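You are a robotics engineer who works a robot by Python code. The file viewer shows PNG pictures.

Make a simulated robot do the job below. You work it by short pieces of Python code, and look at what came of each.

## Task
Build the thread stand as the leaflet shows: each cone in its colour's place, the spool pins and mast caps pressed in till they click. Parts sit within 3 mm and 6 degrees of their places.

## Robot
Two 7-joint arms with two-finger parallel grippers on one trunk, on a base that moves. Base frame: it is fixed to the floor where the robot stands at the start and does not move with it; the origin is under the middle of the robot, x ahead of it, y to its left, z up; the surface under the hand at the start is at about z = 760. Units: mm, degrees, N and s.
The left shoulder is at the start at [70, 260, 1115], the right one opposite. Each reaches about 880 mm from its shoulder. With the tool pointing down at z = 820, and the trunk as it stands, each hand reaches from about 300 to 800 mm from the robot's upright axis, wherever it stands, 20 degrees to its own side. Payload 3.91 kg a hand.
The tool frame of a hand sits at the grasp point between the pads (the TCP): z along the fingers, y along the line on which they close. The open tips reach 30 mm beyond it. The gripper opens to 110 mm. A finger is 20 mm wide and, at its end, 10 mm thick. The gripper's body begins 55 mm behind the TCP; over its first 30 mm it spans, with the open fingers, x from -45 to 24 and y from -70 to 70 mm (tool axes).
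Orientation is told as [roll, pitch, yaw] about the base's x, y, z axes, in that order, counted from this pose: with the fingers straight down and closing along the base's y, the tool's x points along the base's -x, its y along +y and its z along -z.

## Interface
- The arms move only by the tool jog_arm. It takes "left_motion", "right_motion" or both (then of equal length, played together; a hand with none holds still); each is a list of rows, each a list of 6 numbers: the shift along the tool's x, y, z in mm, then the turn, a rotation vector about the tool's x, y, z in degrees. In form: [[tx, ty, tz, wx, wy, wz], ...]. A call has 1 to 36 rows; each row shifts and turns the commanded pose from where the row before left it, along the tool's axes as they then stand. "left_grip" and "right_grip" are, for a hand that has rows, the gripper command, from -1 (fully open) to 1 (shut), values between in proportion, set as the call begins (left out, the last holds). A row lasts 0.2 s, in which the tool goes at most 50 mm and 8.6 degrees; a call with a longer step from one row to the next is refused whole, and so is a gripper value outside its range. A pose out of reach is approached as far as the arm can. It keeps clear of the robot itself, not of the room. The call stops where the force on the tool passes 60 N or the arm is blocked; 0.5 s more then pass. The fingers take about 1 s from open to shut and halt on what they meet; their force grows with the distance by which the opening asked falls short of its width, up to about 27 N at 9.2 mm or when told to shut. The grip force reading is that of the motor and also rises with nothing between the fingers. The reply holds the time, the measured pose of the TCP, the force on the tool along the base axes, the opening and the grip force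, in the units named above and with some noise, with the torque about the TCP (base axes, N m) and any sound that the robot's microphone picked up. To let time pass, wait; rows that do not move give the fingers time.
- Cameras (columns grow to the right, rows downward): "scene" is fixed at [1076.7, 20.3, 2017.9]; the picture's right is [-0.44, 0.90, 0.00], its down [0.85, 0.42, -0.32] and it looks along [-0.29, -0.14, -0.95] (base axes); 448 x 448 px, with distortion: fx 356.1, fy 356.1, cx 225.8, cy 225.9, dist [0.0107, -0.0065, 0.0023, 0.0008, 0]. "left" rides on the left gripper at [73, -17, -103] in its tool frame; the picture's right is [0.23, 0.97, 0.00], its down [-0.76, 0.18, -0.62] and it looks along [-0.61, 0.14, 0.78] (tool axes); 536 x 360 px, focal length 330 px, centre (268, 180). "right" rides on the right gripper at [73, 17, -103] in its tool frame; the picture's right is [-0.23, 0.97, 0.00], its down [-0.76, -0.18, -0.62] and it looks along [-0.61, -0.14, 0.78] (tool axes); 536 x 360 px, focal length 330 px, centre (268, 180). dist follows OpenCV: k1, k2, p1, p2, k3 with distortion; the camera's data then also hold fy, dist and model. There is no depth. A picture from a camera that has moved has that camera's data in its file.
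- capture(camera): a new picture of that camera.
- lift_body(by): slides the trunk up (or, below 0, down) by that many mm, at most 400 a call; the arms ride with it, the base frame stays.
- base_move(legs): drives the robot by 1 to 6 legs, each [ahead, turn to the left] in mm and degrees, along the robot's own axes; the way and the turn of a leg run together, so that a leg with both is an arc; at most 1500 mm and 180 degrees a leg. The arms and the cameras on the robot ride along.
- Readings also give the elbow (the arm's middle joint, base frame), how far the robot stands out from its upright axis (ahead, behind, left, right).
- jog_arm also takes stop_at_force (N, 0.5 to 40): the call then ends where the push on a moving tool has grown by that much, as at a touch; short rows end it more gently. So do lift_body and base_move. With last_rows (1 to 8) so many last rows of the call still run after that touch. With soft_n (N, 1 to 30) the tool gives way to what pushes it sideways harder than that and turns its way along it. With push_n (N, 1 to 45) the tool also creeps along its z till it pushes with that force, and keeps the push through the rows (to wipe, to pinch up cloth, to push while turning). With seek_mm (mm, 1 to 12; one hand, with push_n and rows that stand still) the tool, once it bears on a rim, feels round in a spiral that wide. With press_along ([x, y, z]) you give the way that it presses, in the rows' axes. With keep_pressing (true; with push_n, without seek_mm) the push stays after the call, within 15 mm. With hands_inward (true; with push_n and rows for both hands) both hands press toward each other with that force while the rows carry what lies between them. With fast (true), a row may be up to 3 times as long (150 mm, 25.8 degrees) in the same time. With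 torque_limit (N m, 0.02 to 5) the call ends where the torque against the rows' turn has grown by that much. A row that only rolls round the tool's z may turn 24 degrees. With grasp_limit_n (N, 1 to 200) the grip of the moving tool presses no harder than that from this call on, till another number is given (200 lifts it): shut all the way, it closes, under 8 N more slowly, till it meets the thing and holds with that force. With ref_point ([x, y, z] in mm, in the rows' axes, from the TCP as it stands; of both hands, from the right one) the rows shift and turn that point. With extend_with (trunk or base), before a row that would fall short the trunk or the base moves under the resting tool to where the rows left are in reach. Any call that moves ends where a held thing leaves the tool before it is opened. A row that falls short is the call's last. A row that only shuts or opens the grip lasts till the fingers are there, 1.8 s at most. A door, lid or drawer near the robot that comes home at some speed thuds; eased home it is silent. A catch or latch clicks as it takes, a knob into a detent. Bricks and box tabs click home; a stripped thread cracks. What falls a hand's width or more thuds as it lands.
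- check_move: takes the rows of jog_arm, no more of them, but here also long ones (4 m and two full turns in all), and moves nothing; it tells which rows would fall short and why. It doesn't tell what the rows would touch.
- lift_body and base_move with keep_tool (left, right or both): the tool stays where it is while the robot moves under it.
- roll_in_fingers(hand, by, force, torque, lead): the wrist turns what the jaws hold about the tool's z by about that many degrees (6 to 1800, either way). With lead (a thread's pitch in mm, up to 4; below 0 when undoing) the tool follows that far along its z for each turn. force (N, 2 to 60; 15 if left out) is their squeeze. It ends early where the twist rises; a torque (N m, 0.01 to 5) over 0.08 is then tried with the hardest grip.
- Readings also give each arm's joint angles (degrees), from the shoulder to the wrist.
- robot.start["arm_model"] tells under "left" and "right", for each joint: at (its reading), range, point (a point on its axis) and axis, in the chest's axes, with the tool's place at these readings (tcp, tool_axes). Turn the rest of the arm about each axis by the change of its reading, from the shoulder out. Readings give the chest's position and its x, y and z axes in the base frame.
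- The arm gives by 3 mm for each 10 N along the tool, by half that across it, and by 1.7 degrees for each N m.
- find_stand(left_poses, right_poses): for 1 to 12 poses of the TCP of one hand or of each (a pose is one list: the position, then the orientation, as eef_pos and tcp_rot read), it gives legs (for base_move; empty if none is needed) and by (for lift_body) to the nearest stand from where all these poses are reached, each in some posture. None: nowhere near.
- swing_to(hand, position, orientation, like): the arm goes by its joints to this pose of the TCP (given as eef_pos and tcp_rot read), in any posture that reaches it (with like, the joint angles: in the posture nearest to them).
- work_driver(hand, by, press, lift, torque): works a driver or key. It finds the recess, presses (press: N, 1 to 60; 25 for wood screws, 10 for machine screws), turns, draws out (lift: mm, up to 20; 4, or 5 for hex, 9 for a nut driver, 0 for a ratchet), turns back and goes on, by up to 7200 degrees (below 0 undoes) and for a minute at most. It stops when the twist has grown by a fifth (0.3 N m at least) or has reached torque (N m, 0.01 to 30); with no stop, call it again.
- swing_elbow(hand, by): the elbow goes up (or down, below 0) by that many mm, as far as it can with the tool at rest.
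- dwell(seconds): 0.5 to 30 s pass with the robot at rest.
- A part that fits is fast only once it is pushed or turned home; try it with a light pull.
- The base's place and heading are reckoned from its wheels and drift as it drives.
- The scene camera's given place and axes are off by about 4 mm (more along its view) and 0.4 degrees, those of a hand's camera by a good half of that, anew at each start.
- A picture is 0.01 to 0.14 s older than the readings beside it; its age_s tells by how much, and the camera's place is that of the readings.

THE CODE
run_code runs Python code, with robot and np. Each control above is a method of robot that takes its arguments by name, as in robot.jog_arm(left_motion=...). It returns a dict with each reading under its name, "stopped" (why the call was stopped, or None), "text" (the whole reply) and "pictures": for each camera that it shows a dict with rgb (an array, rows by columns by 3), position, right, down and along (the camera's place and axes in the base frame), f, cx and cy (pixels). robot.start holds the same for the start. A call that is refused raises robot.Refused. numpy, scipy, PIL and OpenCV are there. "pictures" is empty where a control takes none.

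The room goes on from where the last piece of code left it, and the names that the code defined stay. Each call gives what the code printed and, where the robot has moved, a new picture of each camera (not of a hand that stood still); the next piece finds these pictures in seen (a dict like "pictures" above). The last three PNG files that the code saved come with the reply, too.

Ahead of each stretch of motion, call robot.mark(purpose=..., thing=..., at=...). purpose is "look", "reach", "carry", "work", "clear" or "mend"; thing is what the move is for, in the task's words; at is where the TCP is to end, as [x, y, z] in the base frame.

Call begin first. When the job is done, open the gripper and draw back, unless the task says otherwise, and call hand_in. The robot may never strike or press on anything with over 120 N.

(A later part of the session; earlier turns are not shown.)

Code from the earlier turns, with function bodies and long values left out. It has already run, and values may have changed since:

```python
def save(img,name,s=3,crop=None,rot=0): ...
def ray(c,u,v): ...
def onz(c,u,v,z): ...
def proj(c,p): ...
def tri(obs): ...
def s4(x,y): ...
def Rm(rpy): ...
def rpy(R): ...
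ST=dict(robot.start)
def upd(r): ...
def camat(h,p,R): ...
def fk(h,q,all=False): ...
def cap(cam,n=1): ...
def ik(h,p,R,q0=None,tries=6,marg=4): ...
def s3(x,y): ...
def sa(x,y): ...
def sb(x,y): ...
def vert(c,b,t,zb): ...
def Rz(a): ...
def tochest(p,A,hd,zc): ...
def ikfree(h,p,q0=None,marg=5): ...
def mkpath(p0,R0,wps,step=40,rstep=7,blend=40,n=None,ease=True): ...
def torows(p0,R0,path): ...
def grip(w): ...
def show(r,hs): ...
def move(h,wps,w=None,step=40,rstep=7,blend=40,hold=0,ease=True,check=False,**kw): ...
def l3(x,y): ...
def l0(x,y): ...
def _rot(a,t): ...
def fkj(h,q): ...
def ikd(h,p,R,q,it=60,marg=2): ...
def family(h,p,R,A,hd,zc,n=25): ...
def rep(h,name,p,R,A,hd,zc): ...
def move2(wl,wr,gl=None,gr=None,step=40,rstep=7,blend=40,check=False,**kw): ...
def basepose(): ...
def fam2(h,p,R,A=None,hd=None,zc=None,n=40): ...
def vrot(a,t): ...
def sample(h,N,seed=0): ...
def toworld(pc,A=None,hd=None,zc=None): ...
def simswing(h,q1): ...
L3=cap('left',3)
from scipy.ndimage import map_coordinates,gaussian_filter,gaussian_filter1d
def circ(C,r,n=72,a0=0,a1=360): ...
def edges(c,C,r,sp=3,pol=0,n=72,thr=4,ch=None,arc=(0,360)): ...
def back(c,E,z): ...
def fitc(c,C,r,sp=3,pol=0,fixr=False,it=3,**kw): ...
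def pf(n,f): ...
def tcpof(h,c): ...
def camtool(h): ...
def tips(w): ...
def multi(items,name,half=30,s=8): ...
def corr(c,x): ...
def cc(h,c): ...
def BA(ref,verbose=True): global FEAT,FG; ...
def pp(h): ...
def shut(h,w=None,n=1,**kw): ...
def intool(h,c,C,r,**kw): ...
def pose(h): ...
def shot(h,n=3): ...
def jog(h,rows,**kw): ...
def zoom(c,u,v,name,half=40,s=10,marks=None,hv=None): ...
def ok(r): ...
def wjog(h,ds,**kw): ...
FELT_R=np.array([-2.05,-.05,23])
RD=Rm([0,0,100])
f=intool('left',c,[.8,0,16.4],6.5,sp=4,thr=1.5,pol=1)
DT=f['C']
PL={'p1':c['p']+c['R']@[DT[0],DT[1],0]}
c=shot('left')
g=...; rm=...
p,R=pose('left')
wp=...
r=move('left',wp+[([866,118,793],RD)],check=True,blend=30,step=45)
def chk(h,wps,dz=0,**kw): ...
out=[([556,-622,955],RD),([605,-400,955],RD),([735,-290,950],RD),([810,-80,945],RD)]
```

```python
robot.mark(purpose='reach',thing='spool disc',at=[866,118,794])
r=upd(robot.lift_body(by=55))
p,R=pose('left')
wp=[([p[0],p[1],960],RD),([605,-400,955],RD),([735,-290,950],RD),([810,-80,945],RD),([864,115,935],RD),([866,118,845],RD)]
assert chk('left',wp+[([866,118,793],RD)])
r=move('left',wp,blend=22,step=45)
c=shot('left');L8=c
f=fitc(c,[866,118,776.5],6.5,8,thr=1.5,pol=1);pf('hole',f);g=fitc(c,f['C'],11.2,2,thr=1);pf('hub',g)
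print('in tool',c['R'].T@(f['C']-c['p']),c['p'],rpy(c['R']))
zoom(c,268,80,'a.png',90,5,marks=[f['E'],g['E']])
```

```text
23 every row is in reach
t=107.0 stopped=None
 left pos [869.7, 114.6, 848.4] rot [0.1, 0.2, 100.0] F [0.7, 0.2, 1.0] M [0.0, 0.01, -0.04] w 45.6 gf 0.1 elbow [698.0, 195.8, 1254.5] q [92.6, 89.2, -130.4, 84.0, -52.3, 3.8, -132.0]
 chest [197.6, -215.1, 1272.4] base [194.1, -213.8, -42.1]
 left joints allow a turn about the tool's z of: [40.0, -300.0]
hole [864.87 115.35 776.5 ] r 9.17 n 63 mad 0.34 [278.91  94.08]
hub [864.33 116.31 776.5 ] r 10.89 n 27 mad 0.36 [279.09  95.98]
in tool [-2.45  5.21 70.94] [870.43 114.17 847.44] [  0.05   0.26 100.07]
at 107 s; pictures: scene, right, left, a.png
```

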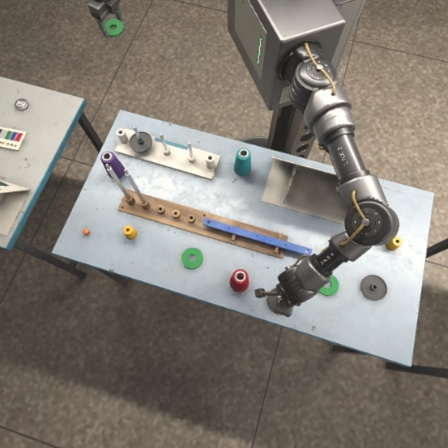

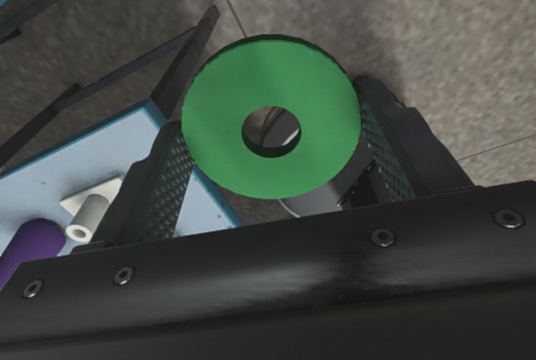

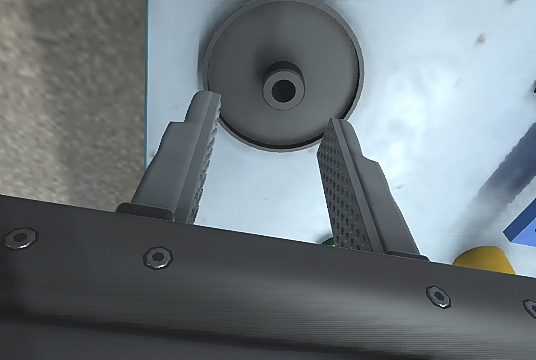

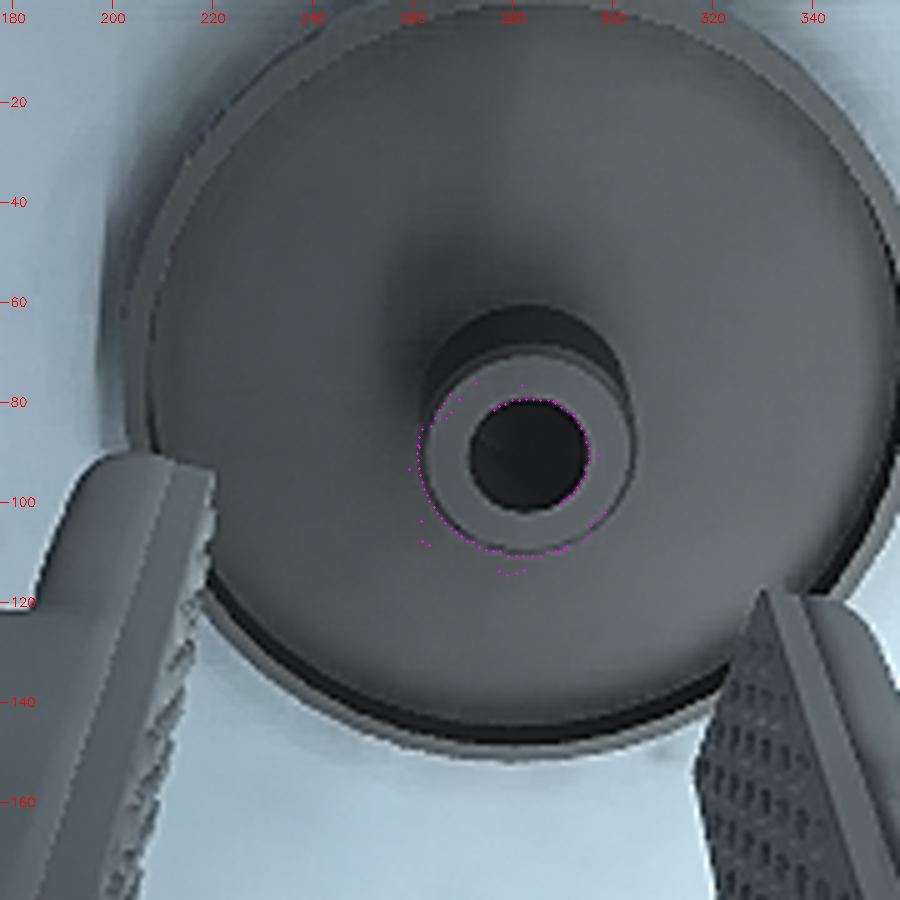

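```python
def findc(c,C,r,rng=12,ch=(1/3,1/3,1/3),pol=1,arc=(0,360),**kw):
    img=gaussian_filter(c['rgb'].astype(float)@np.array(ch),.7);best=(-1e9,None);C=np.array(C,float)
    ci,co=circ([0,0,0],r-.7,36,*arc),circ([0,0,0],r+.7,36,*arc)
    g=np.arange(-rng,rng+.1,.6);G=np.array([[x,y,0] for x in g for y in g])+C
    def smp(o):
        X=proj(c,(G[:,None,:]+o[None]).reshape(-1,3));return map_coordinates(img,[X[:,1],X[:,0]],order=1,mode='nearest').reshape(len(G),-1)
    d=pol*(smp(co)-smp(ci));sc=(np.sign(d)*np.sqrt(np.abs(d))).mean(1)
    return fitc(c,G[np.argmax(sc)],r,2,pol=pol,ch=ch,thr=1.5,arc=arc,**kw)
def rel(c,C): return c['R'].T@(np.array(C)-c['p'])
def pickdisc(C):
    c=shot('left');f=findc(c,[C[0],C[1],776.5],6.5);pf('hole',f);d=rel(c,f['C']);print('in tool',d)
    assert abs(f['r']-6.5)<.4 and f['n']>55
    dz=c['p'][2]-794.3
    r=jog('left',[[d[0]*.45,d[1]*.45,dz*.2],[d[0]*.45,d[1]*.45,dz*.35],[d[0]*.1,d[1]*.1,dz*.3],[0,0,dz*.15]])
    c=shot('left');f=findc(c,f['C'],6.5,4);d=rel(c,f['C']);pf('hole',f);print('in tool',d)
    assert np.abs(d[:2]).max()<3.5
    r=shut('left');assert 21<ST['left_width']<25
    return d
d=pickdisc([866,118])
```

```text
hole [863.5  112.78 776.5 ] r 6.48 n 72 mad 0.05 [283.16  90.87]
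in tool [-0.16  7.   70.95]
t=108.3 stopped=None
 left pos [861.1, 115.5, 792.5] rot [0.1, 0.2, 100.1] F [0.8, -0.4, 3.9] M [0.01, 0.02, -0.01] w 45.6 gf 0.1 elbow [713.9, 169.3, 1236.0] q [76.5, 84.3, -127.5, 81.1, -39.1, 5.7, -128.1]
 chest [197.7, -216.6, 1268.8] base [194.1, -213.8, -42.1]
 left joints allow a turn about the tool's z of: [40.0, -300.0]
hole [864.41 113.03 776.5 ] r 6.47 n 72 mad 0.04 [267.34 136.63]
in tool [ 2.33 -2.16 15.88]
t=109.3 stopped=None
 left pos [860.6, 115.3, 792.7] rot [0.3, 0.1, 100.1] F [0.3, 0.6, 3.8] M [-0.05, 0.1, 0.01] w 22.0 gf 27.5 elbow [715.8, 172.1, 1235.6] q [76.6, 84.2, -127.5, 81.1, -39.5, 5.8, -128.1]
 chest [197.7, -216.4, 1268.7] base [194.1, -213.8, -42.1]
 left joints allow a turn about the tool's z of: [40.0, -300.0]
at 109 s; pictures: scene, left
```

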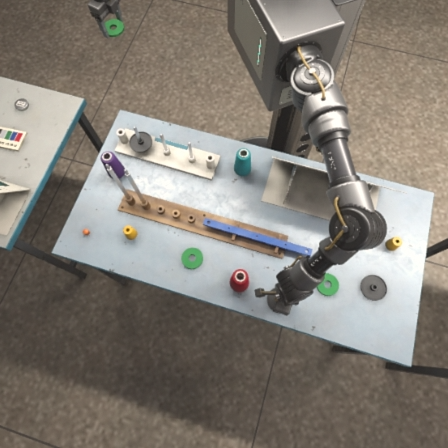

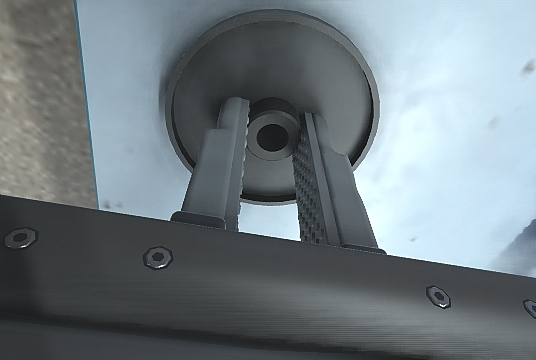

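```python
PL['p2']=PL['p1']+[-16.2,103.5,0];PL['p3']=PL['p1']+[-32.4,207,0]
p,R=pose('left')
robot.mark(purpose='carry',thing='spool disc',at=[540,-519,849])
wp=[([p[0],p[1],930],RD),([810,-80,950],RD),([735,-290,955],RD),([615,-390,955],RD),([607,-508,950],RD)]
assert chk('left',wp)
r=move('left',wp,blend=40,step=45)
def seetip(k,h='left'):
    c=shot(h);t=findc(c,[*PL[k][:2],901.4],3.1,7,pol=-1);pf('tip',t);print('vs',t['C'][:2]-PL[k][:2]);return c,t
c,t=seetip('p2')
f=intool('left',c,[2,0,16],6.5,sp=4,thr=1.5,pol=1);pf('hole in tool',f);DT=f['C']
zoom(c,340,120,'a.png',110,5,marks=[t['E'],f['E']])
```

```text
19 every row is in reach
t=114.0 stopped=None
 left pos [601.9, -505.8, 945.5] rot [-0.5, 0.1, 99.6] F [0.1, -0.1, 0.0] M [0.02, 0.01, 0.0] w 20.2 gf 27.6 elbow [710.1, -315.1, 1300.6] q [96.0, 5.3, -112.7, 94.8, -67.7, 3.7, -39.4]
 chest [197.8, -214.2, 1272.6] base [194.1, -213.8, -42.1]
 left joints allow a turn about the tool's z of: [140.0, -210.0]
tip [ 538.83 -519.63  901.4 ] r 3.13 n 72 mad 0.10 [400.95 133.59]
vs [-1.74 -0.37]
hole in tool [ 1.85 -0.26 16.  ] r 6.10 n 66 mad 0.11 [271.66 138.39]
at 114 s; pictures: scene, left, a.png
```

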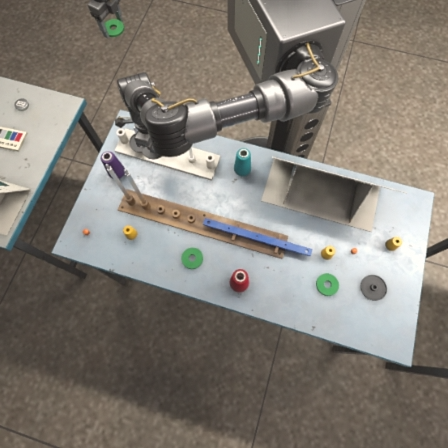

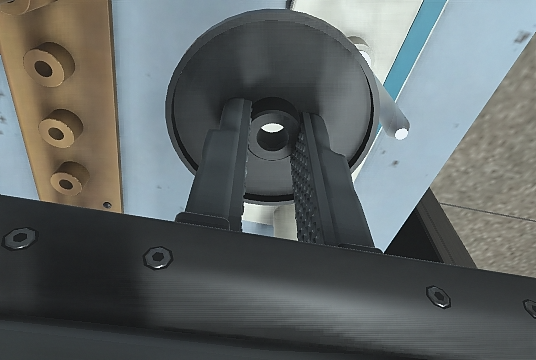

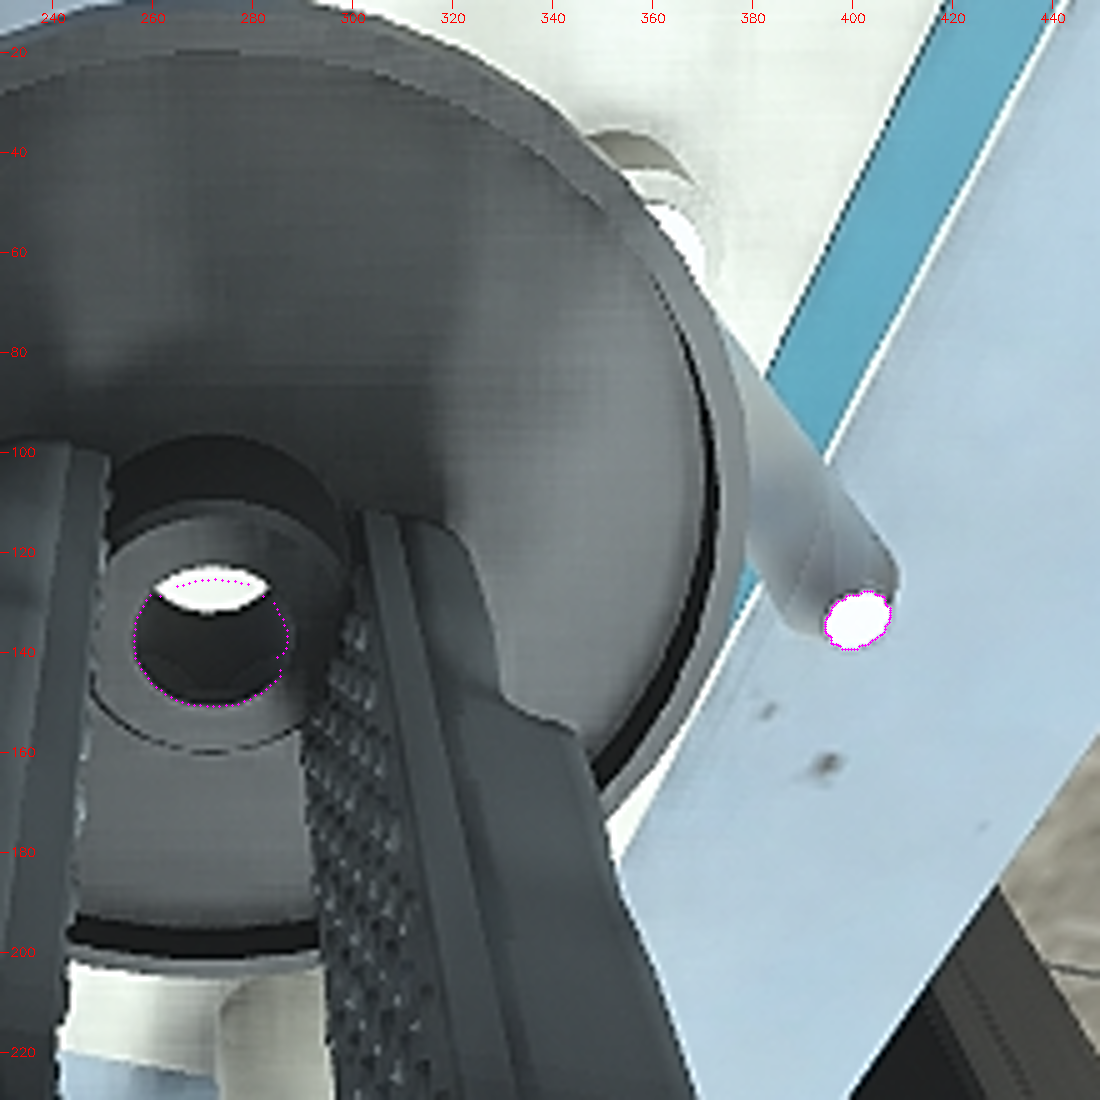

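```python
def over(h,C,off,R,z):
    tgt=np.array(C)-R@[off[0],off[1],0]
    r=move(h,[([tgt[0],tgt[1],z],R)],step=28);p,_=pp(h);e=tgt-p;print('err',e[:2]);return p,e
def slide(h,p,e,zend,f=5,g=.7):
    n=int(np.ceil((p[2]-zend)/5));dz=(p[2]-zend)/n
    return wjog(h,[[e[0]*g,e[1]*g,-dz]]+[[0,0,-dz]]*(n-1),stop_at_force=f)
DT=np.array([2.2,-.26,16])
p,e=over('left',t['C'],DT,RD,945)
r=slide('left',p,e,849.5)
```

```text
t=115.5 stopped=None
 left pos [540.2, -519.1, 946.9] rot [0.3, -0.2, 100.2] F [-1.0, -0.1, -0.1] M [-0.02, 0.0, -0.03] w 20.2 gf 26.8 elbow [680.3, -346.2, 1294.2] q [95.0, -0.9, -109.9, 96.9, -69.6, 3.0, -30.7]
 chest [196.2, -216.9, 1272.7] base [194.1, -213.8, -42.1]
 left joints allow a turn about the tool's z of: [150.0, -200.0]
left at [ 540.41 -518.48  946.86] [  0.24  -0.2  100.17]
err [-2.22  0.97]
t=119.9 stopped=None
 left pos [540.1, -515.9, 848.6] rot [0.3, -0.2, 100.2] F [0.9, -0.3, -0.7] M [0.02, -0.07, -0.02] w 20.2 gf 26.6 elbow [666.2, -357.1, 1221.5] q [84.3, -3.1, -116.5, 87.6, -63.7, -4.2, -37.0]
 chest [196.5, -217.0, 1272.6] base [194.1, -213.8, -42.1]
 left joints allow a turn about the tool's z of: [150.0, -210.0]
at 120 s; pictures: scene, left
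```

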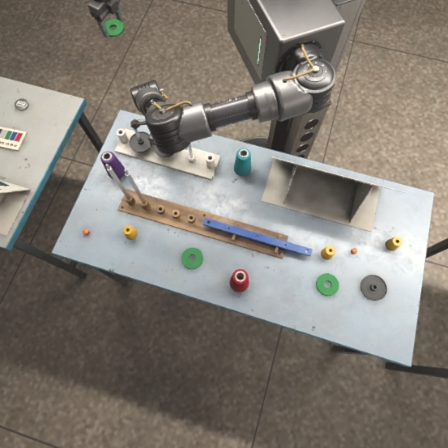

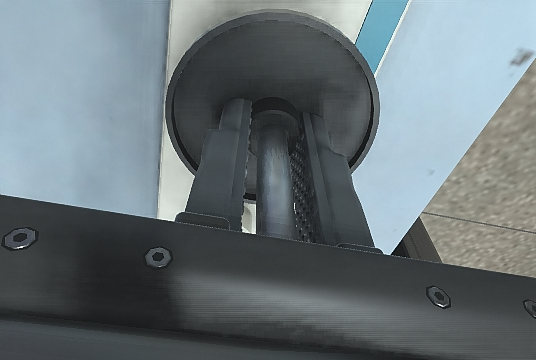

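```python
robot.mark(purpose='clear',thing='spool disc',at=[540,-516,950])
r=shut('left',46)
def seated(k):
    c=shot('left');rm=fitc(c,[*PL[k][:2],806],45,6,pol=1,arc=(200,360));print('rim',rm['C'],rm['r'],'(first disc: 45.3 at z 806)');return c
c=seated('p2');L9=c
k=cc('left',L3);print('felt3',onz(k,153,149,766.5),'y2',onz(k,233.5,209,812))
p,R=pose('left')
robot.mark(purpose='reach',thing='spool disc',at=[673,388,794])
wp=[([p[0],p[1],962],RD),([615,-390,960],RD),([735,-290,950],RD),([810,-80,945],RD),([790,200,920],RD),([676,384,885],RD),([673,388,845],RD)]
assert chk('left',wp+[([673,388,793],RD)])
r=move('left',wp,blend=24,step=45)
```

```text
t=120.7 stopped=None
 left pos [538.4, -517.5, 849.4] rot [0.3, -0.2, 100.2] F [-0.1, -0.4, -0.6] M [0.01, -0.01, -0.01] w 45.9 gf 0.0 elbow [668.6, -356.0, 1223.8] q [84.4, -3.1, -116.4, 87.6, -63.8, -4.2, -37.0]
 chest [196.3, -216.9, 1272.7] base [194.1, -213.8, -42.1]
 left joints allow a turn about the tool's z of: [150.0, -210.0]
rim [ 538.89 -518.49  806.  ] 45.39507497701848 (first disc: 45.3 at z 806)
felt3 [739.09 239.11 766.5 ] y2 [637.19 194.87 812.  ]
27 every row is in reach
t=126.6 stopped=None
 left pos [673.0, 390.4, 845.8] rot [-0.3, 0.1, 100.0] F [1.4, -0.8, -0.6] M [0.0, -0.02, -0.02] w 45.9 gf 0.1 elbow [525.2, 296.1, 1277.6] q [79.7, 119.6, -135.5, 75.8, -36.7, 16.6, -165.6]
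 chest [195.7, -215.6, 1269.2] base [194.1, -213.8, -42.1]
 left joints allow a turn about the tool's z of: [40.0, -360.0]
at 127 s; pictures: scene, left
```

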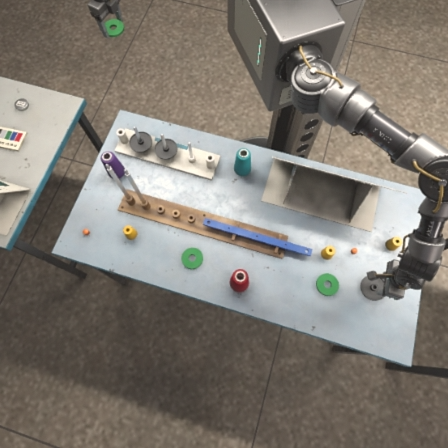

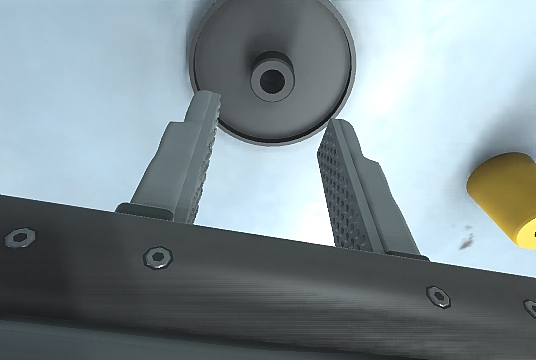

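```python
L10=shot('left');print('y3',onz(L10,537,235,812),onz(L10,500,181,759.5))
d=pickdisc([673,388])
p,R=pose('left')
robot.mark(purpose='carry',thing='spool disc',at=[523,-415,849])
wp=[([p[0],p[1],880],RD),([790,200,925],RD),([810,-80,950],RD),([735,-290,955],RD),([592,-403,950],RD)]
assert chk('left',wp)
r=move('left',wp,blend=40,step=45)
c,t=seetip('p3')
f=intool('left',c,[d[0],0,16],6.5,sp=4,thr=1.5,pol=1,fixr=True,arc=(90,270));pf('hole in tool',f);DT=f['C']
zoom(c,340,120,'a.png',110,5,marks=[t['E'],f['E']])
```

```text
y3 [501.66 397.73 812.  ] [494.13 396.02 759.5 ]
hole [675.03 386.35 776.5 ] r 6.56 n 72 mad 0.04 [271.9   81.46]
in tool [ 4.31 -0.32 69.1 ]
t=127.9 stopped=None
 left pos [672.0, 385.7, 792.7] rot [-0.3, 0.1, 100.1] F [0.7, 0.4, 1.0] M [0.03, 0.03, -0.02] w 45.9 gf 0.0 elbow [520.8, 296.0, 1222.1] q [97.5, 120.1, -146.5, 68.5, -40.8, 12.7, -171.8]
 chest [197.7, -216.1, 1270.9] base [194.1, -213.8, -42.1]
 left joints allow a turn about the tool's z of: [0.0, -360.0]
hole [675.22 385.3  776.5 ] r 6.49 n 72 mad 0.04 [264.26 138.98]
in tool [ 0.67 -3.06 16.41]
t=128.7 stopped=None
 left pos [672.1, 385.1, 793.3] rot [-0.2, 0.0, 100.1] F [-0.2, -0.4, -0.8] M [-0.01, -0.02, -0.02] w 22.6 gf 26.7 elbow [521.5, 295.7, 1221.5] q [97.3, 120.0, -146.4, 68.7, -40.8, 12.6, -171.6]
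 chest [197.8, -215.7, 1270.8] base [194.1, -213.8, -42.1]
 left joints allow a turn about the tool's z of: [0.0, -360.0]
22 every row is in reach
t=133.8 stopped=None
 left pos [592.3, -402.1, 948.4] rot [-0.2, 0.0, 100.1] F [0.4, -0.4, 1.1] M [0.03, 0.04, 0.01] w 22.6 gf 26.6 elbow [752.2, -253.3, 1295.4] q [95.0, 16.9, -110.7, 119.0, -70.9, -5.1, -27.6]
 chest [198.3, -216.7, 1272.6] base [194.1, -213.8, -42.1]
 left joints allow a turn about the tool's z of: [140.0, -200.0]
tip [ 524.56 -413.2   901.4 ] r 3.02 n 72 mad 0.08 [401.84 137.76]
vs [0.19 2.56]
hole in tool [ 0.97 -0.18 16.  ] r 6.50 n 71 mad 0.04 [271.35 140.25]
at 134 s; pictures: scene, left, a.png
```

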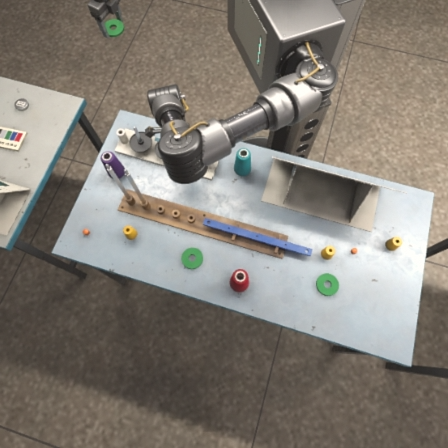

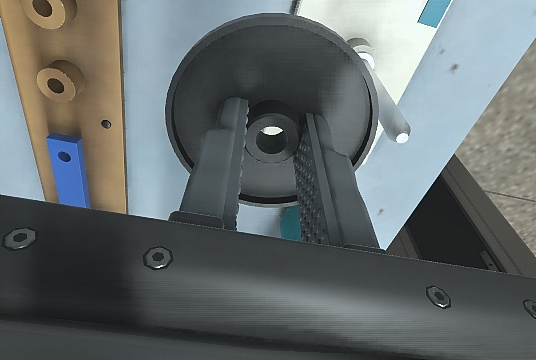

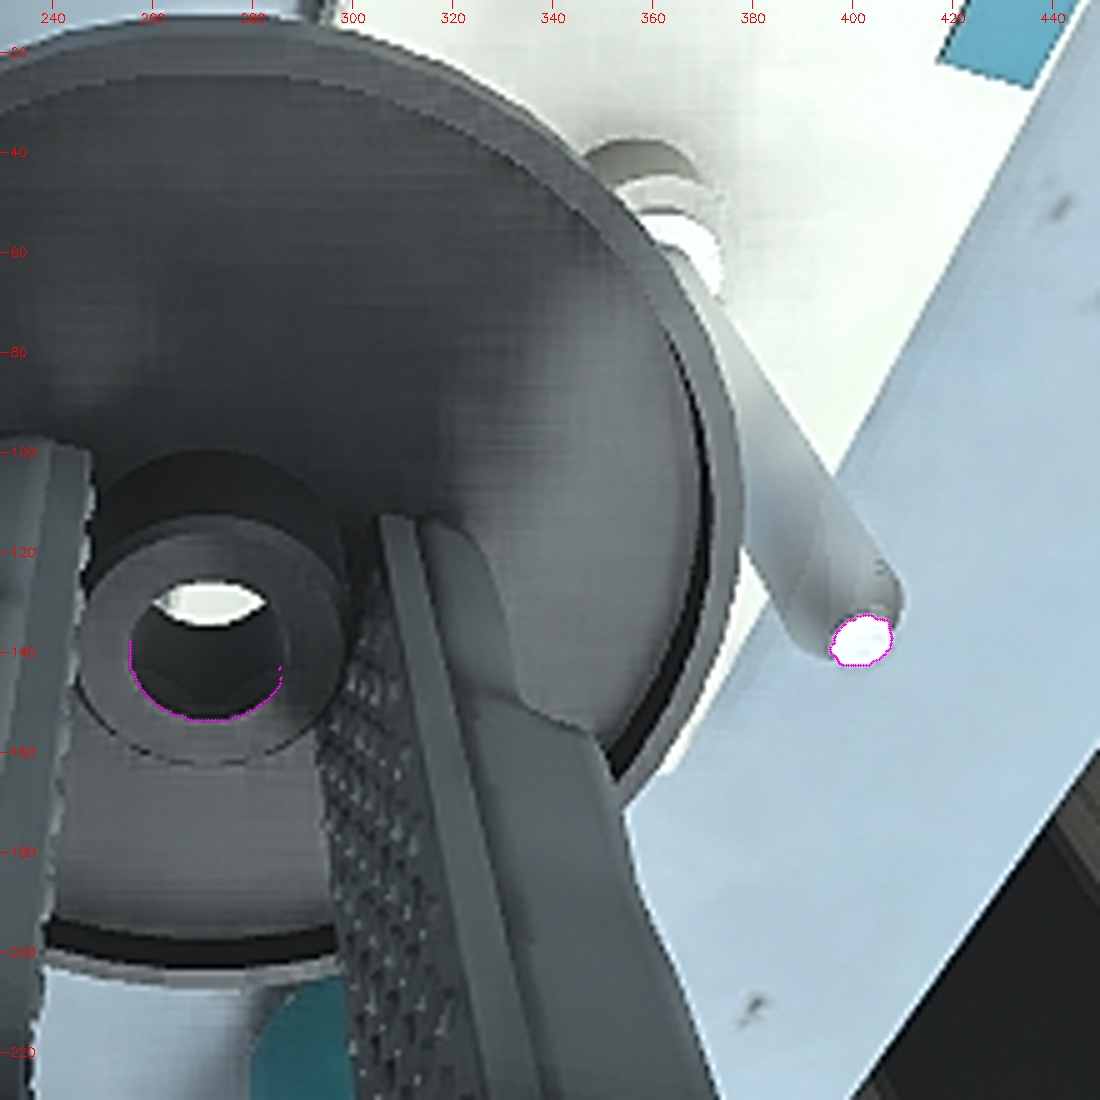

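```python
p,e=over('left',t['C'],DT,RD,945)
r=slide('left',p,e,849.5,g=.5)
```

```text
t=135.1 stopped=None
 left pos [524.1, -412.3, 944.8] rot [0.1, 0.3, 100.2] F [-0.4, -0.3, 0.5] M [-0.01, -0.01, 0.01] w 22.6 gf 27.2 elbow [716.6, -308.8, 1301.5] q [96.1, 6.6, -112.5, 122.5, -68.1, -6.4, -14.6]
 chest [197.7, -215.7, 1272.8] base [194.1, -213.8, -42.1]
 left joints allow a turn about the tool's z of: [160.0, -180.0]
left at [ 524.19 -412.55  944.8 ] [  0.12   0.25 100.18]
err [0.03 0.27]
t=139.5 stopped=None
 left pos [524.2, -414.0, 850.3] rot [0.0, 0.4, 100.2] F [1.0, -1.7, 0.6] M [-0.06, -0.03, 0.0] w 22.6 gf 26.3 elbow [711.5, -312.9, 1221.6] q [84.1, 5.7, -118.7, 112.5, -64.4, -16.5, -23.5]
 chest [197.9, -216.2, 1272.7] base [194.1, -213.8, -42.1]
 left joints allow a turn about the tool's z of: [150.0, -200.0]
at 139 s; pictures: scene, left
```

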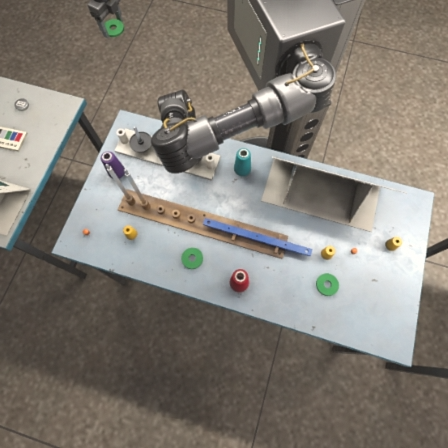

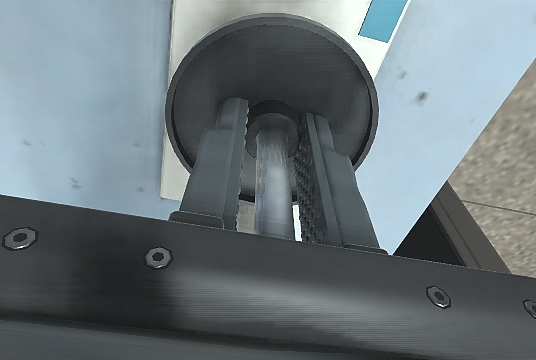

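```python
robot.mark(purpose='clear',thing='spool disc',at=[524,-414,950])
r=shut('left',46)
c=seated('p3');L11=c
p,R=pose('left');pr,Rr=pose('right')
RF=Rm([0,0,100])
wl=[([p[0],p[1],965],RD),([700,-310,955],RD),([866,-229,925],RD),([868.5,-227.5,845],RD)]
wr=[([400,-760,1000],RF),(np.array([555,-621.5,946])-RF@[-2.05,0,0],RF)]
r=move2(wl,wr,check=True,blend=24);assert ok(r)
robot.mark(purpose='carry',thing='felt pad',at=[555,-623,848])
r=move2(wl,wr,gl=102,blend=24)
c=shot('right');zoom(c,268,120,'a.png',70,7,marks=[proj(c,[555,-621.5,901.4])])
```

```text
t=140.2 stopped=None
 left pos [523.9, -412.2, 850.7] rot [0.0, 0.4, 100.2] F [0.1, 0.3, -0.5] M [-0.02, 0.02, 0.01] w 45.9 gf 0.2 elbow [707.6, -310.5, 1220.1] q [84.1, 5.7, -118.8, 112.5, -64.4, -16.6, -23.4]
 chest [197.7, -215.9, 1272.7] base [194.1, -213.8, -42.1]
 left joints allow a turn about the tool's z of: [150.0, -200.0]
rim [ 523.95 -412.86  806.  ] 45.49646770606547 (first disc: 45.3 at z 806)
16 every row is in reach
t=144.1 stopped=None
 left pos [869.2, -229.3, 843.7] rot [0.1, -0.2, 99.8] F [-0.8, -0.1, 0.4] M [0.0, 0.0, 0.03] w 101.7 gf 0.1 elbow [800.6, -52.3, 1248.0] q [89.2, 48.0, -126.0, 86.0, -53.7, 1.9, -89.6]
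 right pos [555.7, -623.0, 944.1] rot [0.0, 0.1, 100.0] F [-0.8, -0.8, -0.2] M [0.02, 0.01, -0.01] w 76.6 gf 26.7 elbow [353.1, -714.2, 1297.1] q [95.5, 5.1, -113.5, 84.3, -67.7, 7.6, 27.7]
 chest [196.9, -216.4, 1270.2] base [194.1, -213.8, -42.1]
 left joints allow a turn about the tool's z of: [90.0, -270.0]
 right joints allow a turn about the tool's z of: [150.0, -210.0]
at 144 s; pictures: scene, right, left, a.png
```

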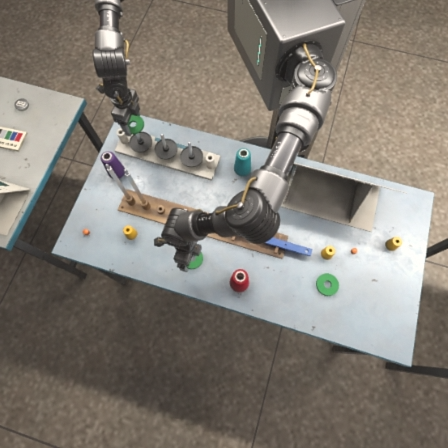

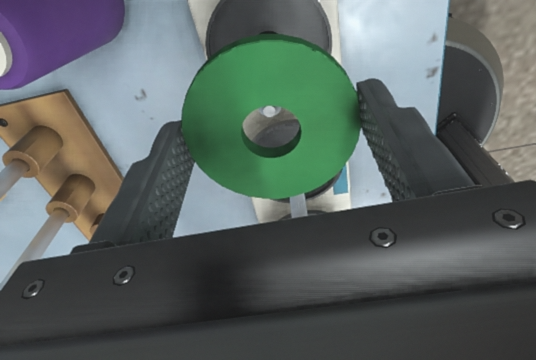

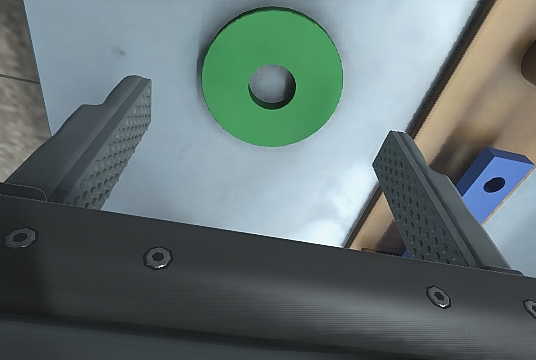

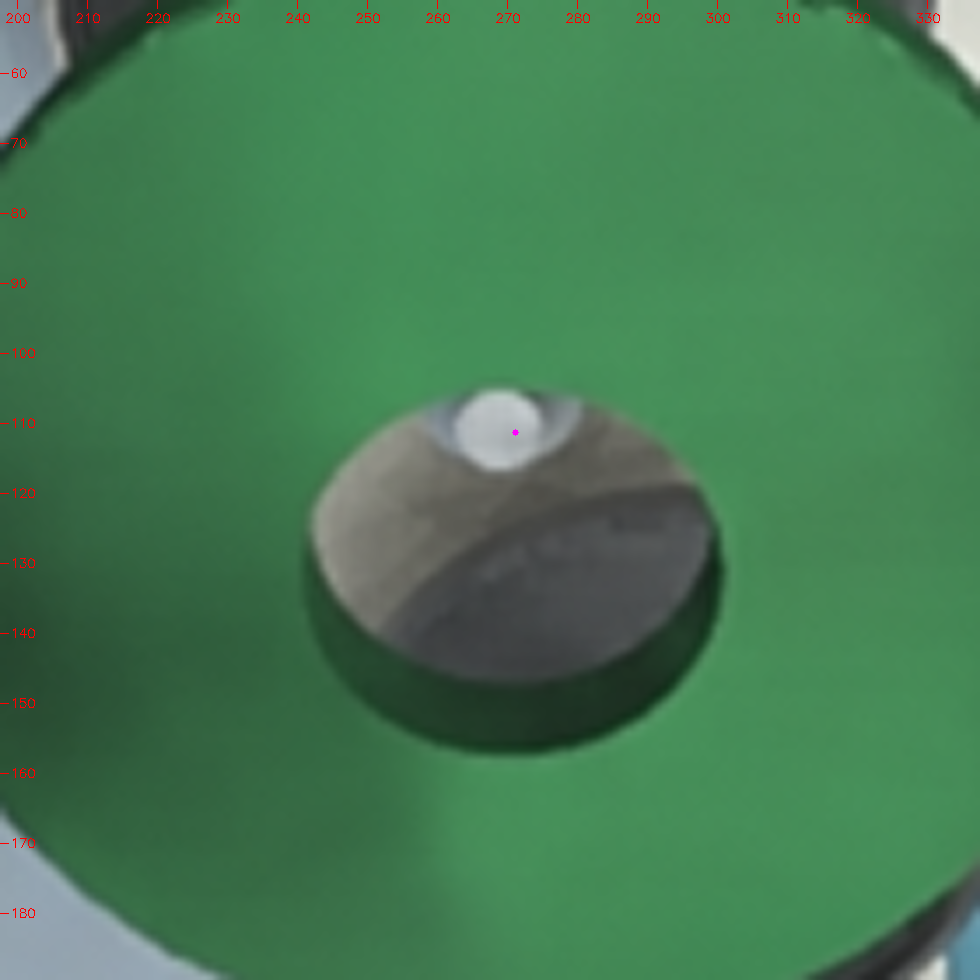

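```python
t=findc(c,[555,-621.5,901.4],3,4,pol=-1);pf('tip',t);d=rel(c,t['C'])
g=intool('right',c,FELT_R,13,sp=3,ch=[1,-1,0],pol=-1);pf('hole in tool',g);e=d[:2]-g['C'][:2];print(d,e)
dz=c['p'][2]-849
r=jog('right',[[e[0]*.6,e[1]*.6,dz*.1],[e[0]*.4,e[1]*.4,dz*.25],[0,0,dz*.28],[0,0,dz*.22],[0,0,dz*.1],[0,0,dz*.05]])
c=shot('right');print(c['p'],rpy(c['R']));im=(np.clip(c['rgb'].astype(float)*1.5,0,255)).astype(np.uint8);zoom(dict(rgb=im),270,130,'a.png',45,11)
```

```text
tip [ 556.04 -621.61  901.4 ] r 3.03 n 70 mad 0.04 [268.88 111.12]
hole in tool [-2.05 -0.13 23.  ] r 13.18 n 69 mad 0.04 [270.72 132.76]
[-1.78 -0.84 43.49] [ 0.27 -0.71]
t=145.7 stopped=None
 right pos [557.1, -624.7, 848.0] rot [0.0, 0.1, 100.0] F [0.1, 0.5, 0.2] M [0.04, 0.02, -0.02] w 76.6 gf 26.7 elbow [365.3, -696.1, 1227.8] q [85.7, 2.1, -119.2, 74.7, -60.6, 3.2, 22.7]
 chest [197.2, -215.6, 1271.6] base [194.1, -213.8, -42.1]
 right joints allow a turn about the tool's z of: [160.0, -210.0]
[ 557.05 -624.29  849.25] [ 0.06  0.1  99.96]
at 146 s; pictures: scene, right, a.png
```

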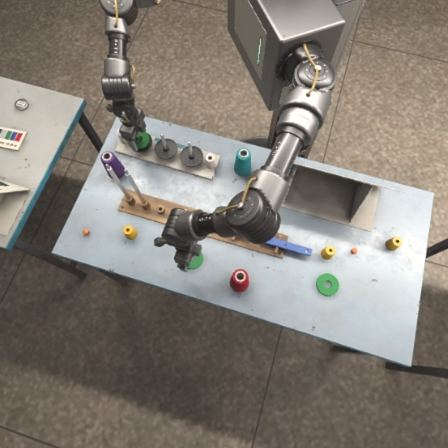

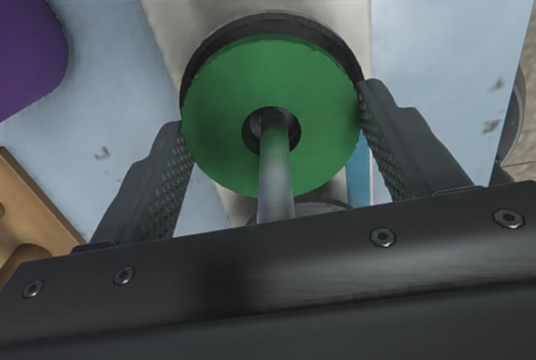

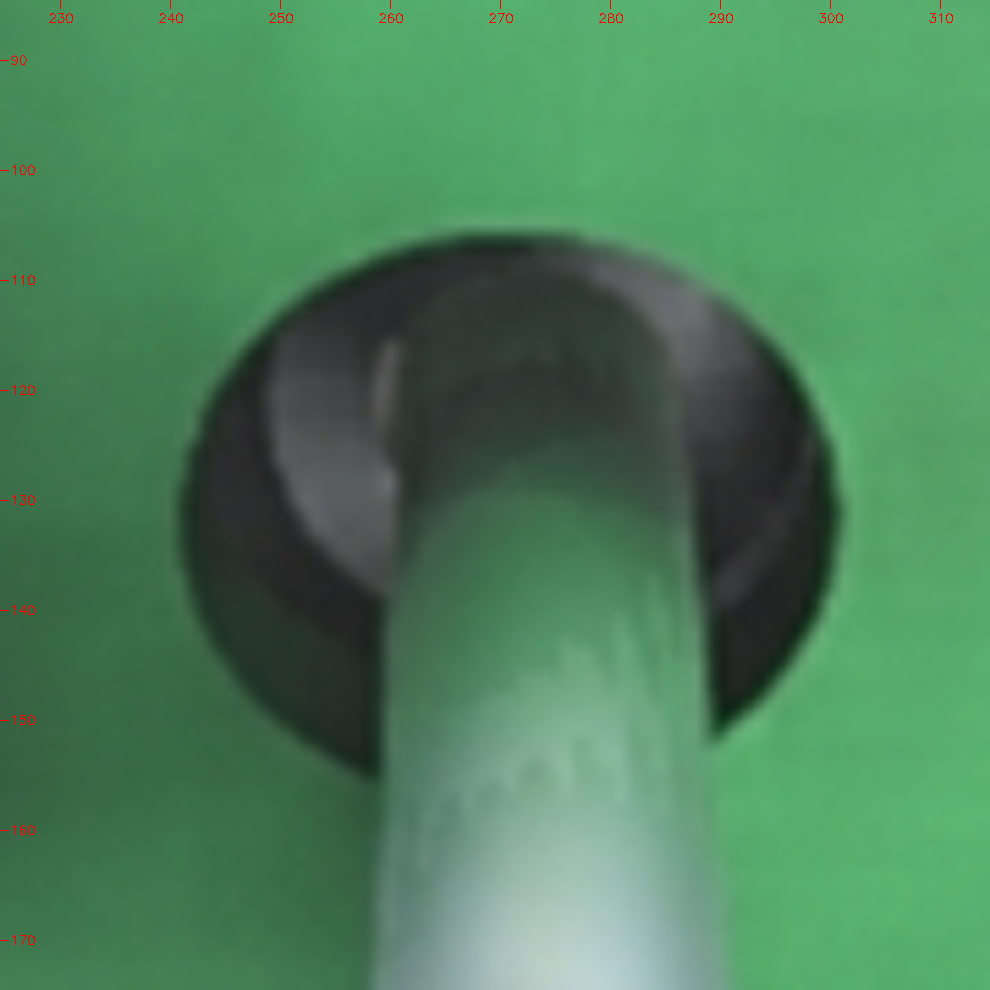

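```python
zt=c['p'][2]-815.3-.4
rm=intool('right',c,[-2,.7,zt+9.3],45.4,sp=5,pol=1,arc=(-60,60),fixr=True);pf('rim',rm)
hb=intool('right',c,[-2,.7,zt],11.2,sp=3,pol=-1,thr=1,arc=(200,290),fixr=True);pf('hub',hb)
ct=cc('right',camtool('right'));print(zt,onz(ct,272.7,121,zt),onz(ct,274,140,19))
```

```text
rim [-3.36  0.72 42.85] r 45.40 n 72 mad 0.06 [272.7  113.93]
hub [-2.81  0.85 33.55] r 11.20 n 52 mad 0.03 [272.96 122.14]
33.55361521169798 [-2.2   0.86 33.55] [-3.59  0.95 19.  ]
at 146 s; pictures: none, as the robot has not moved
```

```python
r=jog('right',[[-.8,.95,1.5]])
c=shot('right');zt-=1.5
hb=intool('right',c,[-2,0,zt],11.2,sp=3,pol=-1,thr=1,arc=(200,290),fixr=True);pf('hub',hb)
rm=intool('right',c,[-2,0,zt+9.3],45.4,sp=5,pol=1,arc=(-60,60),fixr=True);pf('rim',rm)
if np.linalg.norm(hb['C'][:2]-[-2.05,-.13])<.9:
    robot.mark(purpose='clear',thing='felt pad',at=[557,-624,950])
    r=shut('right',94)
    c=shot('right');zoom(c,270,110,'a.png',110,5)
    for z in [806,808.3,811]:
        f=fitc(c,[*(c['p']+c['R']@hb['C'])[:2],z],39,6,ch=[1,-1,0],pol=1);print(z,rel(c,f['C']),f['r'],f['mad'])
```

```text
t=146.2 stopped=None
 right pos [555.4, -622.8, 848.5] rot [0.0, 0.1, 100.0] F [-0.4, 0.0, -0.4] M [0.0, 0.01, 0.03] w 76.6 gf 26.9 elbow [362.3, -696.9, 1228.3] q [85.7, 2.2, -119.1, 75.3, -60.7, 2.9, 23.0]
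 chest [197.2, -215.5, 1271.6] base [194.1, -213.8, -42.1]
 right joints allow a turn about the tool's z of: [160.0, -210.0]
hub [-0.45 -0.15 32.05] r 11.20 n 47 mad 0.06 [269.76 119.71]
rim [-1.37 -0.47 41.35] r 45.40 n 72 mad 0.07 [269.44 112.25]
at 146 s; pictures: scene
```

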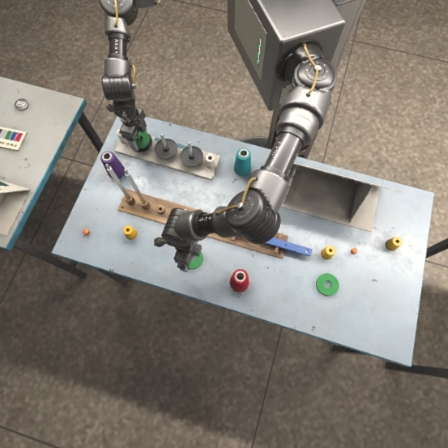

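```python
robot.mark(purpose='clear',thing='felt pad',at=[557,-624,950])
r=shut('right',94)
c=shot('right');zoom(c,270,110,'a.png',110,5)
for z in [806,808.3,811]:
    f=fitc(c,[*(c['p']+c['R']@[-1.5,-.3,0])[:2],z],39,6,ch=[1,-1,0],pol=1);print(z,rel(c,f['C']),f['r'],f['mad'])
```

```text
t=146.8 stopped=None
 right pos [555.6, -622.9, 848.4] rot [0.0, 0.1, 100.0] F [0.1, -0.2, 0.2] M [0.0, 0.01, 0.01] w 94.1 gf 0.0 elbow [363.0, -695.7, 1229.0] q [85.7, 2.2, -119.1, 75.2, -60.7, 2.9, 23.0]
 chest [197.2, -215.5, 1271.6] base [194.1, -213.8, -42.1]
 right joints allow a turn about the tool's z of: [160.0, -210.0]
806 [-3.78 -0.46 42.52] 40.37676621844422 0.06842617043000843
808.3 [-2.6  -0.21 40.22] 39.74257533074501 0.06737281830841724
811 [-1.23  0.08 37.53] 38.998095078415076 0.06614029780715924
at 147 s; pictures: scene, right, a.png
```

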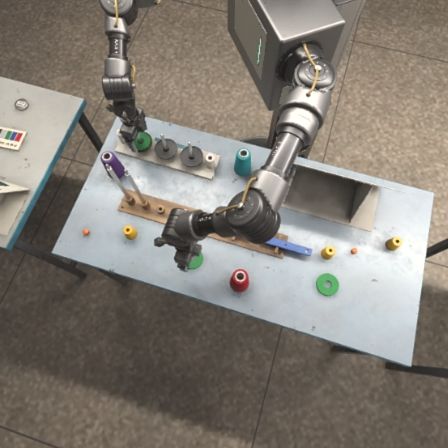

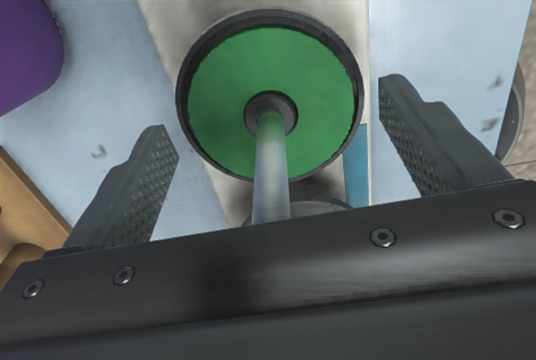

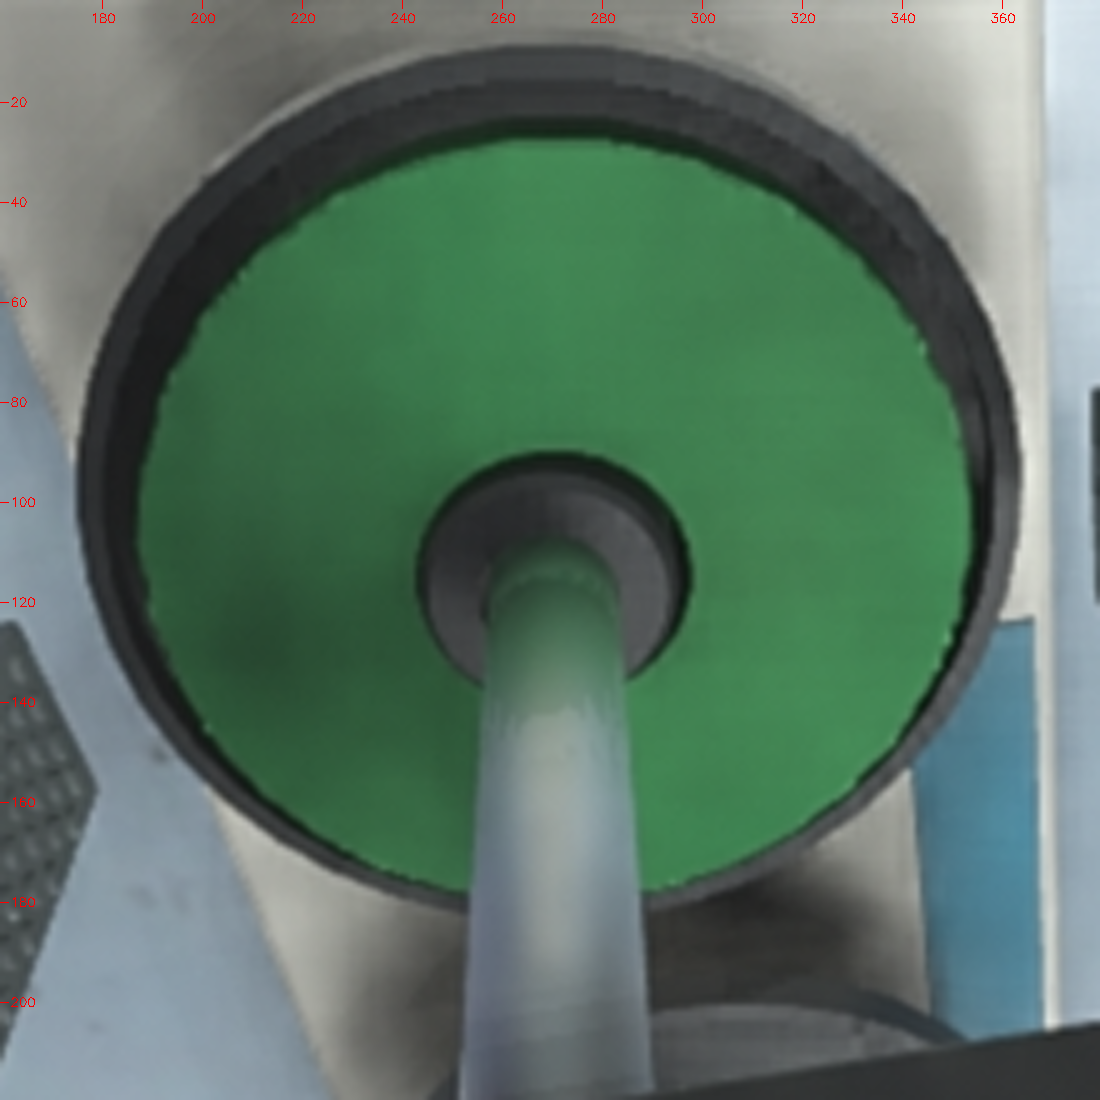

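```python
GCH=[1,-1,0]
def feltat(c,C,z=767.3):
    f=findc(c,[C[0],C[1],z],13.1,10,ch=GCH,pol=-1);g=fitc(c,f['C'],39,2,ch=GCH,pol=1);pf('felt hole',f);pf('felt edge',g);print('in tool',rel(c,f['C']));return f
c=shot('left');f=feltat(c,[868.6,-227.4])
pr,Rr=pose('right')
wl=[([*f['C'][:2],825],RD),([*f['C'][:2],790.8],RD)]
wr=[([pr[0],pr[1],960],RF),([390,-800,975],RF)]
robot.mark(purpose='reach',thing='felt pad',at=[*f['C'][:2].round(),791])
r=move2(wl,wr,blend=22)
c=shot('left');f=feltat(c,f['C']);print(c['p'])
```

```text
felt hole [ 868.22 -228.01  767.3 ] r 13.15 n 72 mad 0.03 [272.29  86.23]
felt edge [ 868.21 -228.16  767.3 ] r 38.86 n 72 mad 0.07 [272.41  85.99]
in tool [-1.2   1.26 76.59]
t=149.2 stopped=None
 left pos [867.8, -228.2, 792.5] rot [0.1, -0.2, 99.8] F [-1.1, 0.3, -0.7] M [0.0, 0.02, -0.03] w 101.7 gf 0.1 elbow [798.6, -70.1, 1212.3] q [82.2, 45.4, -126.0, 79.9, -48.4, 1.3, -91.6]
 right pos [387.1, -802.0, 972.9] rot [-0.1, -0.3, 100.1] F [-0.6, -0.1, -0.6] M [0.02, 0.01, -0.02] w 94.1 gf 0.0 elbow [166.6, -821.8, 1328.0] q [102.7, 37.6, -119.3, 98.6, -67.2, 7.0, 7.8]
 chest [196.4, -216.4, 1270.3] base [194.1, -213.8, -42.1]
 left joints allow a turn about the tool's z of: [90.0, -280.0]
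 right joints allow a turn about the tool's z of: [160.0, -180.0]
felt hole [ 867.82 -227.67  767.3 ] r 13.21 n 72 mad 0.03 [270.59 132.18]
felt edge [ 867.86 -227.96  767.3 ] r 38.95 n 72 mad 0.08 [270.76 131.6 ]
in tool [-0.47 -0.12 24.86]
[ 867.83 -228.23  792.16]
at 149 s; pictures: scene, right, left
```

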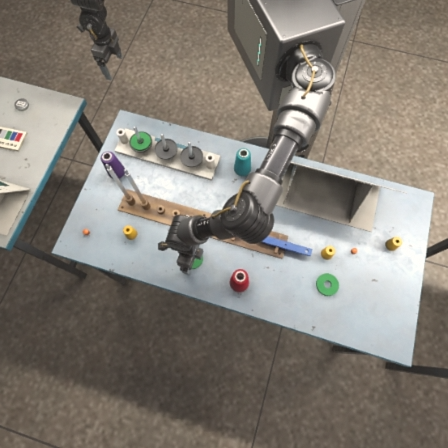

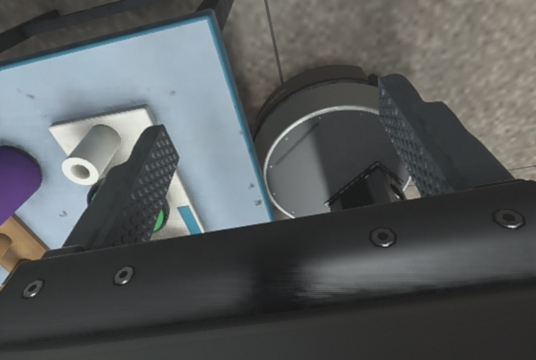

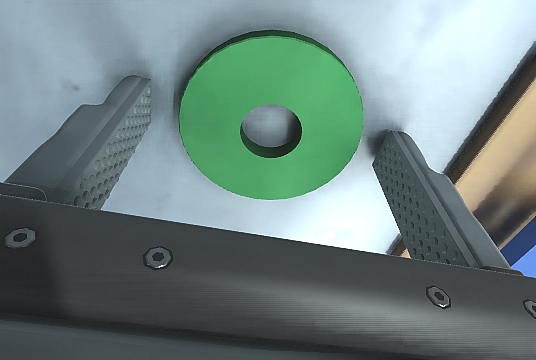

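```python
PL['p2']=np.array([539.2,-519.0,0]);PL['p3']=np.array([524.2,-413.6,0]);PL['p1']=np.array([556.4,-622.4,0])
FT=rel(c,f['C'])
r=shut('left');assert 74<ST['left_width']<79
p,R=pose('left')
robot.mark(purpose='carry',thing='felt pad',at=[539,-519,848])
wp=[([p[0],p[1],880],RD),([735,-290,950],RD),([600,-400,955],RD),(np.array([*PL['p2'][:2],947])-RD@[FT[0],0,0],RD)]
assert chk('left',wp)
r=move('left',wp,blend=40,step=45)
c=shot('left');g=intool('left',c,FT,13.2,sp=4,ch=GCH,pol=-1);pf('hole in tool',g);g2=intool('left',c,FT,39,sp=4,ch=GCH,pol=1);pf('edge in tool',g2)
zoom(c,268,120,'a.png',70,7,marks=[proj(c,[*PL['p2'][:2],901.4])])
```

```text
t=150.5 stopped=None
 left pos [867.5, -228.6, 792.8] rot [0.0, 0.0, 99.7] F [0.2, 0.6, 0.4] M [0.04, 0.01, 0.0] w 74.8 gf 26.4 elbow [798.7, -66.8, 1214.5] q [82.2, 45.7, -125.9, 80.2, -48.1, 1.0, -91.6]
 chest [196.5, -216.4, 1270.3] base [194.1, -213.8, -42.1]
 left joints allow a turn about the tool's z of: [90.0, -280.0]
13 every row is in reach
t=154.0 stopped=None
 left pos [541.2, -520.2, 944.6] rot [0.0, -0.2, 100.3] F [-0.8, 0.3, 0.0] M [0.0, -0.04, 0.0] w 74.8 gf 26.4 elbow [677.2, -347.7, 1290.4] q [95.0, -1.4, -109.9, 95.8, -69.7, 3.1, -31.0]
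 chest [198.0, -215.8, 1268.5] base [194.1, -213.8, -42.1]
 left joints allow a turn about the tool's z of: [150.0, -200.0]
hole in tool [-0.75  0.14 24.86] r 13.21 n 68 mad 0.03 [271.04 132.86]
edge in tool [-0.49  0.02 24.86] r 38.90 n 68 mad 0.08 [270.9  132.29]
at 154 s; pictures: scene, left, a.png
```

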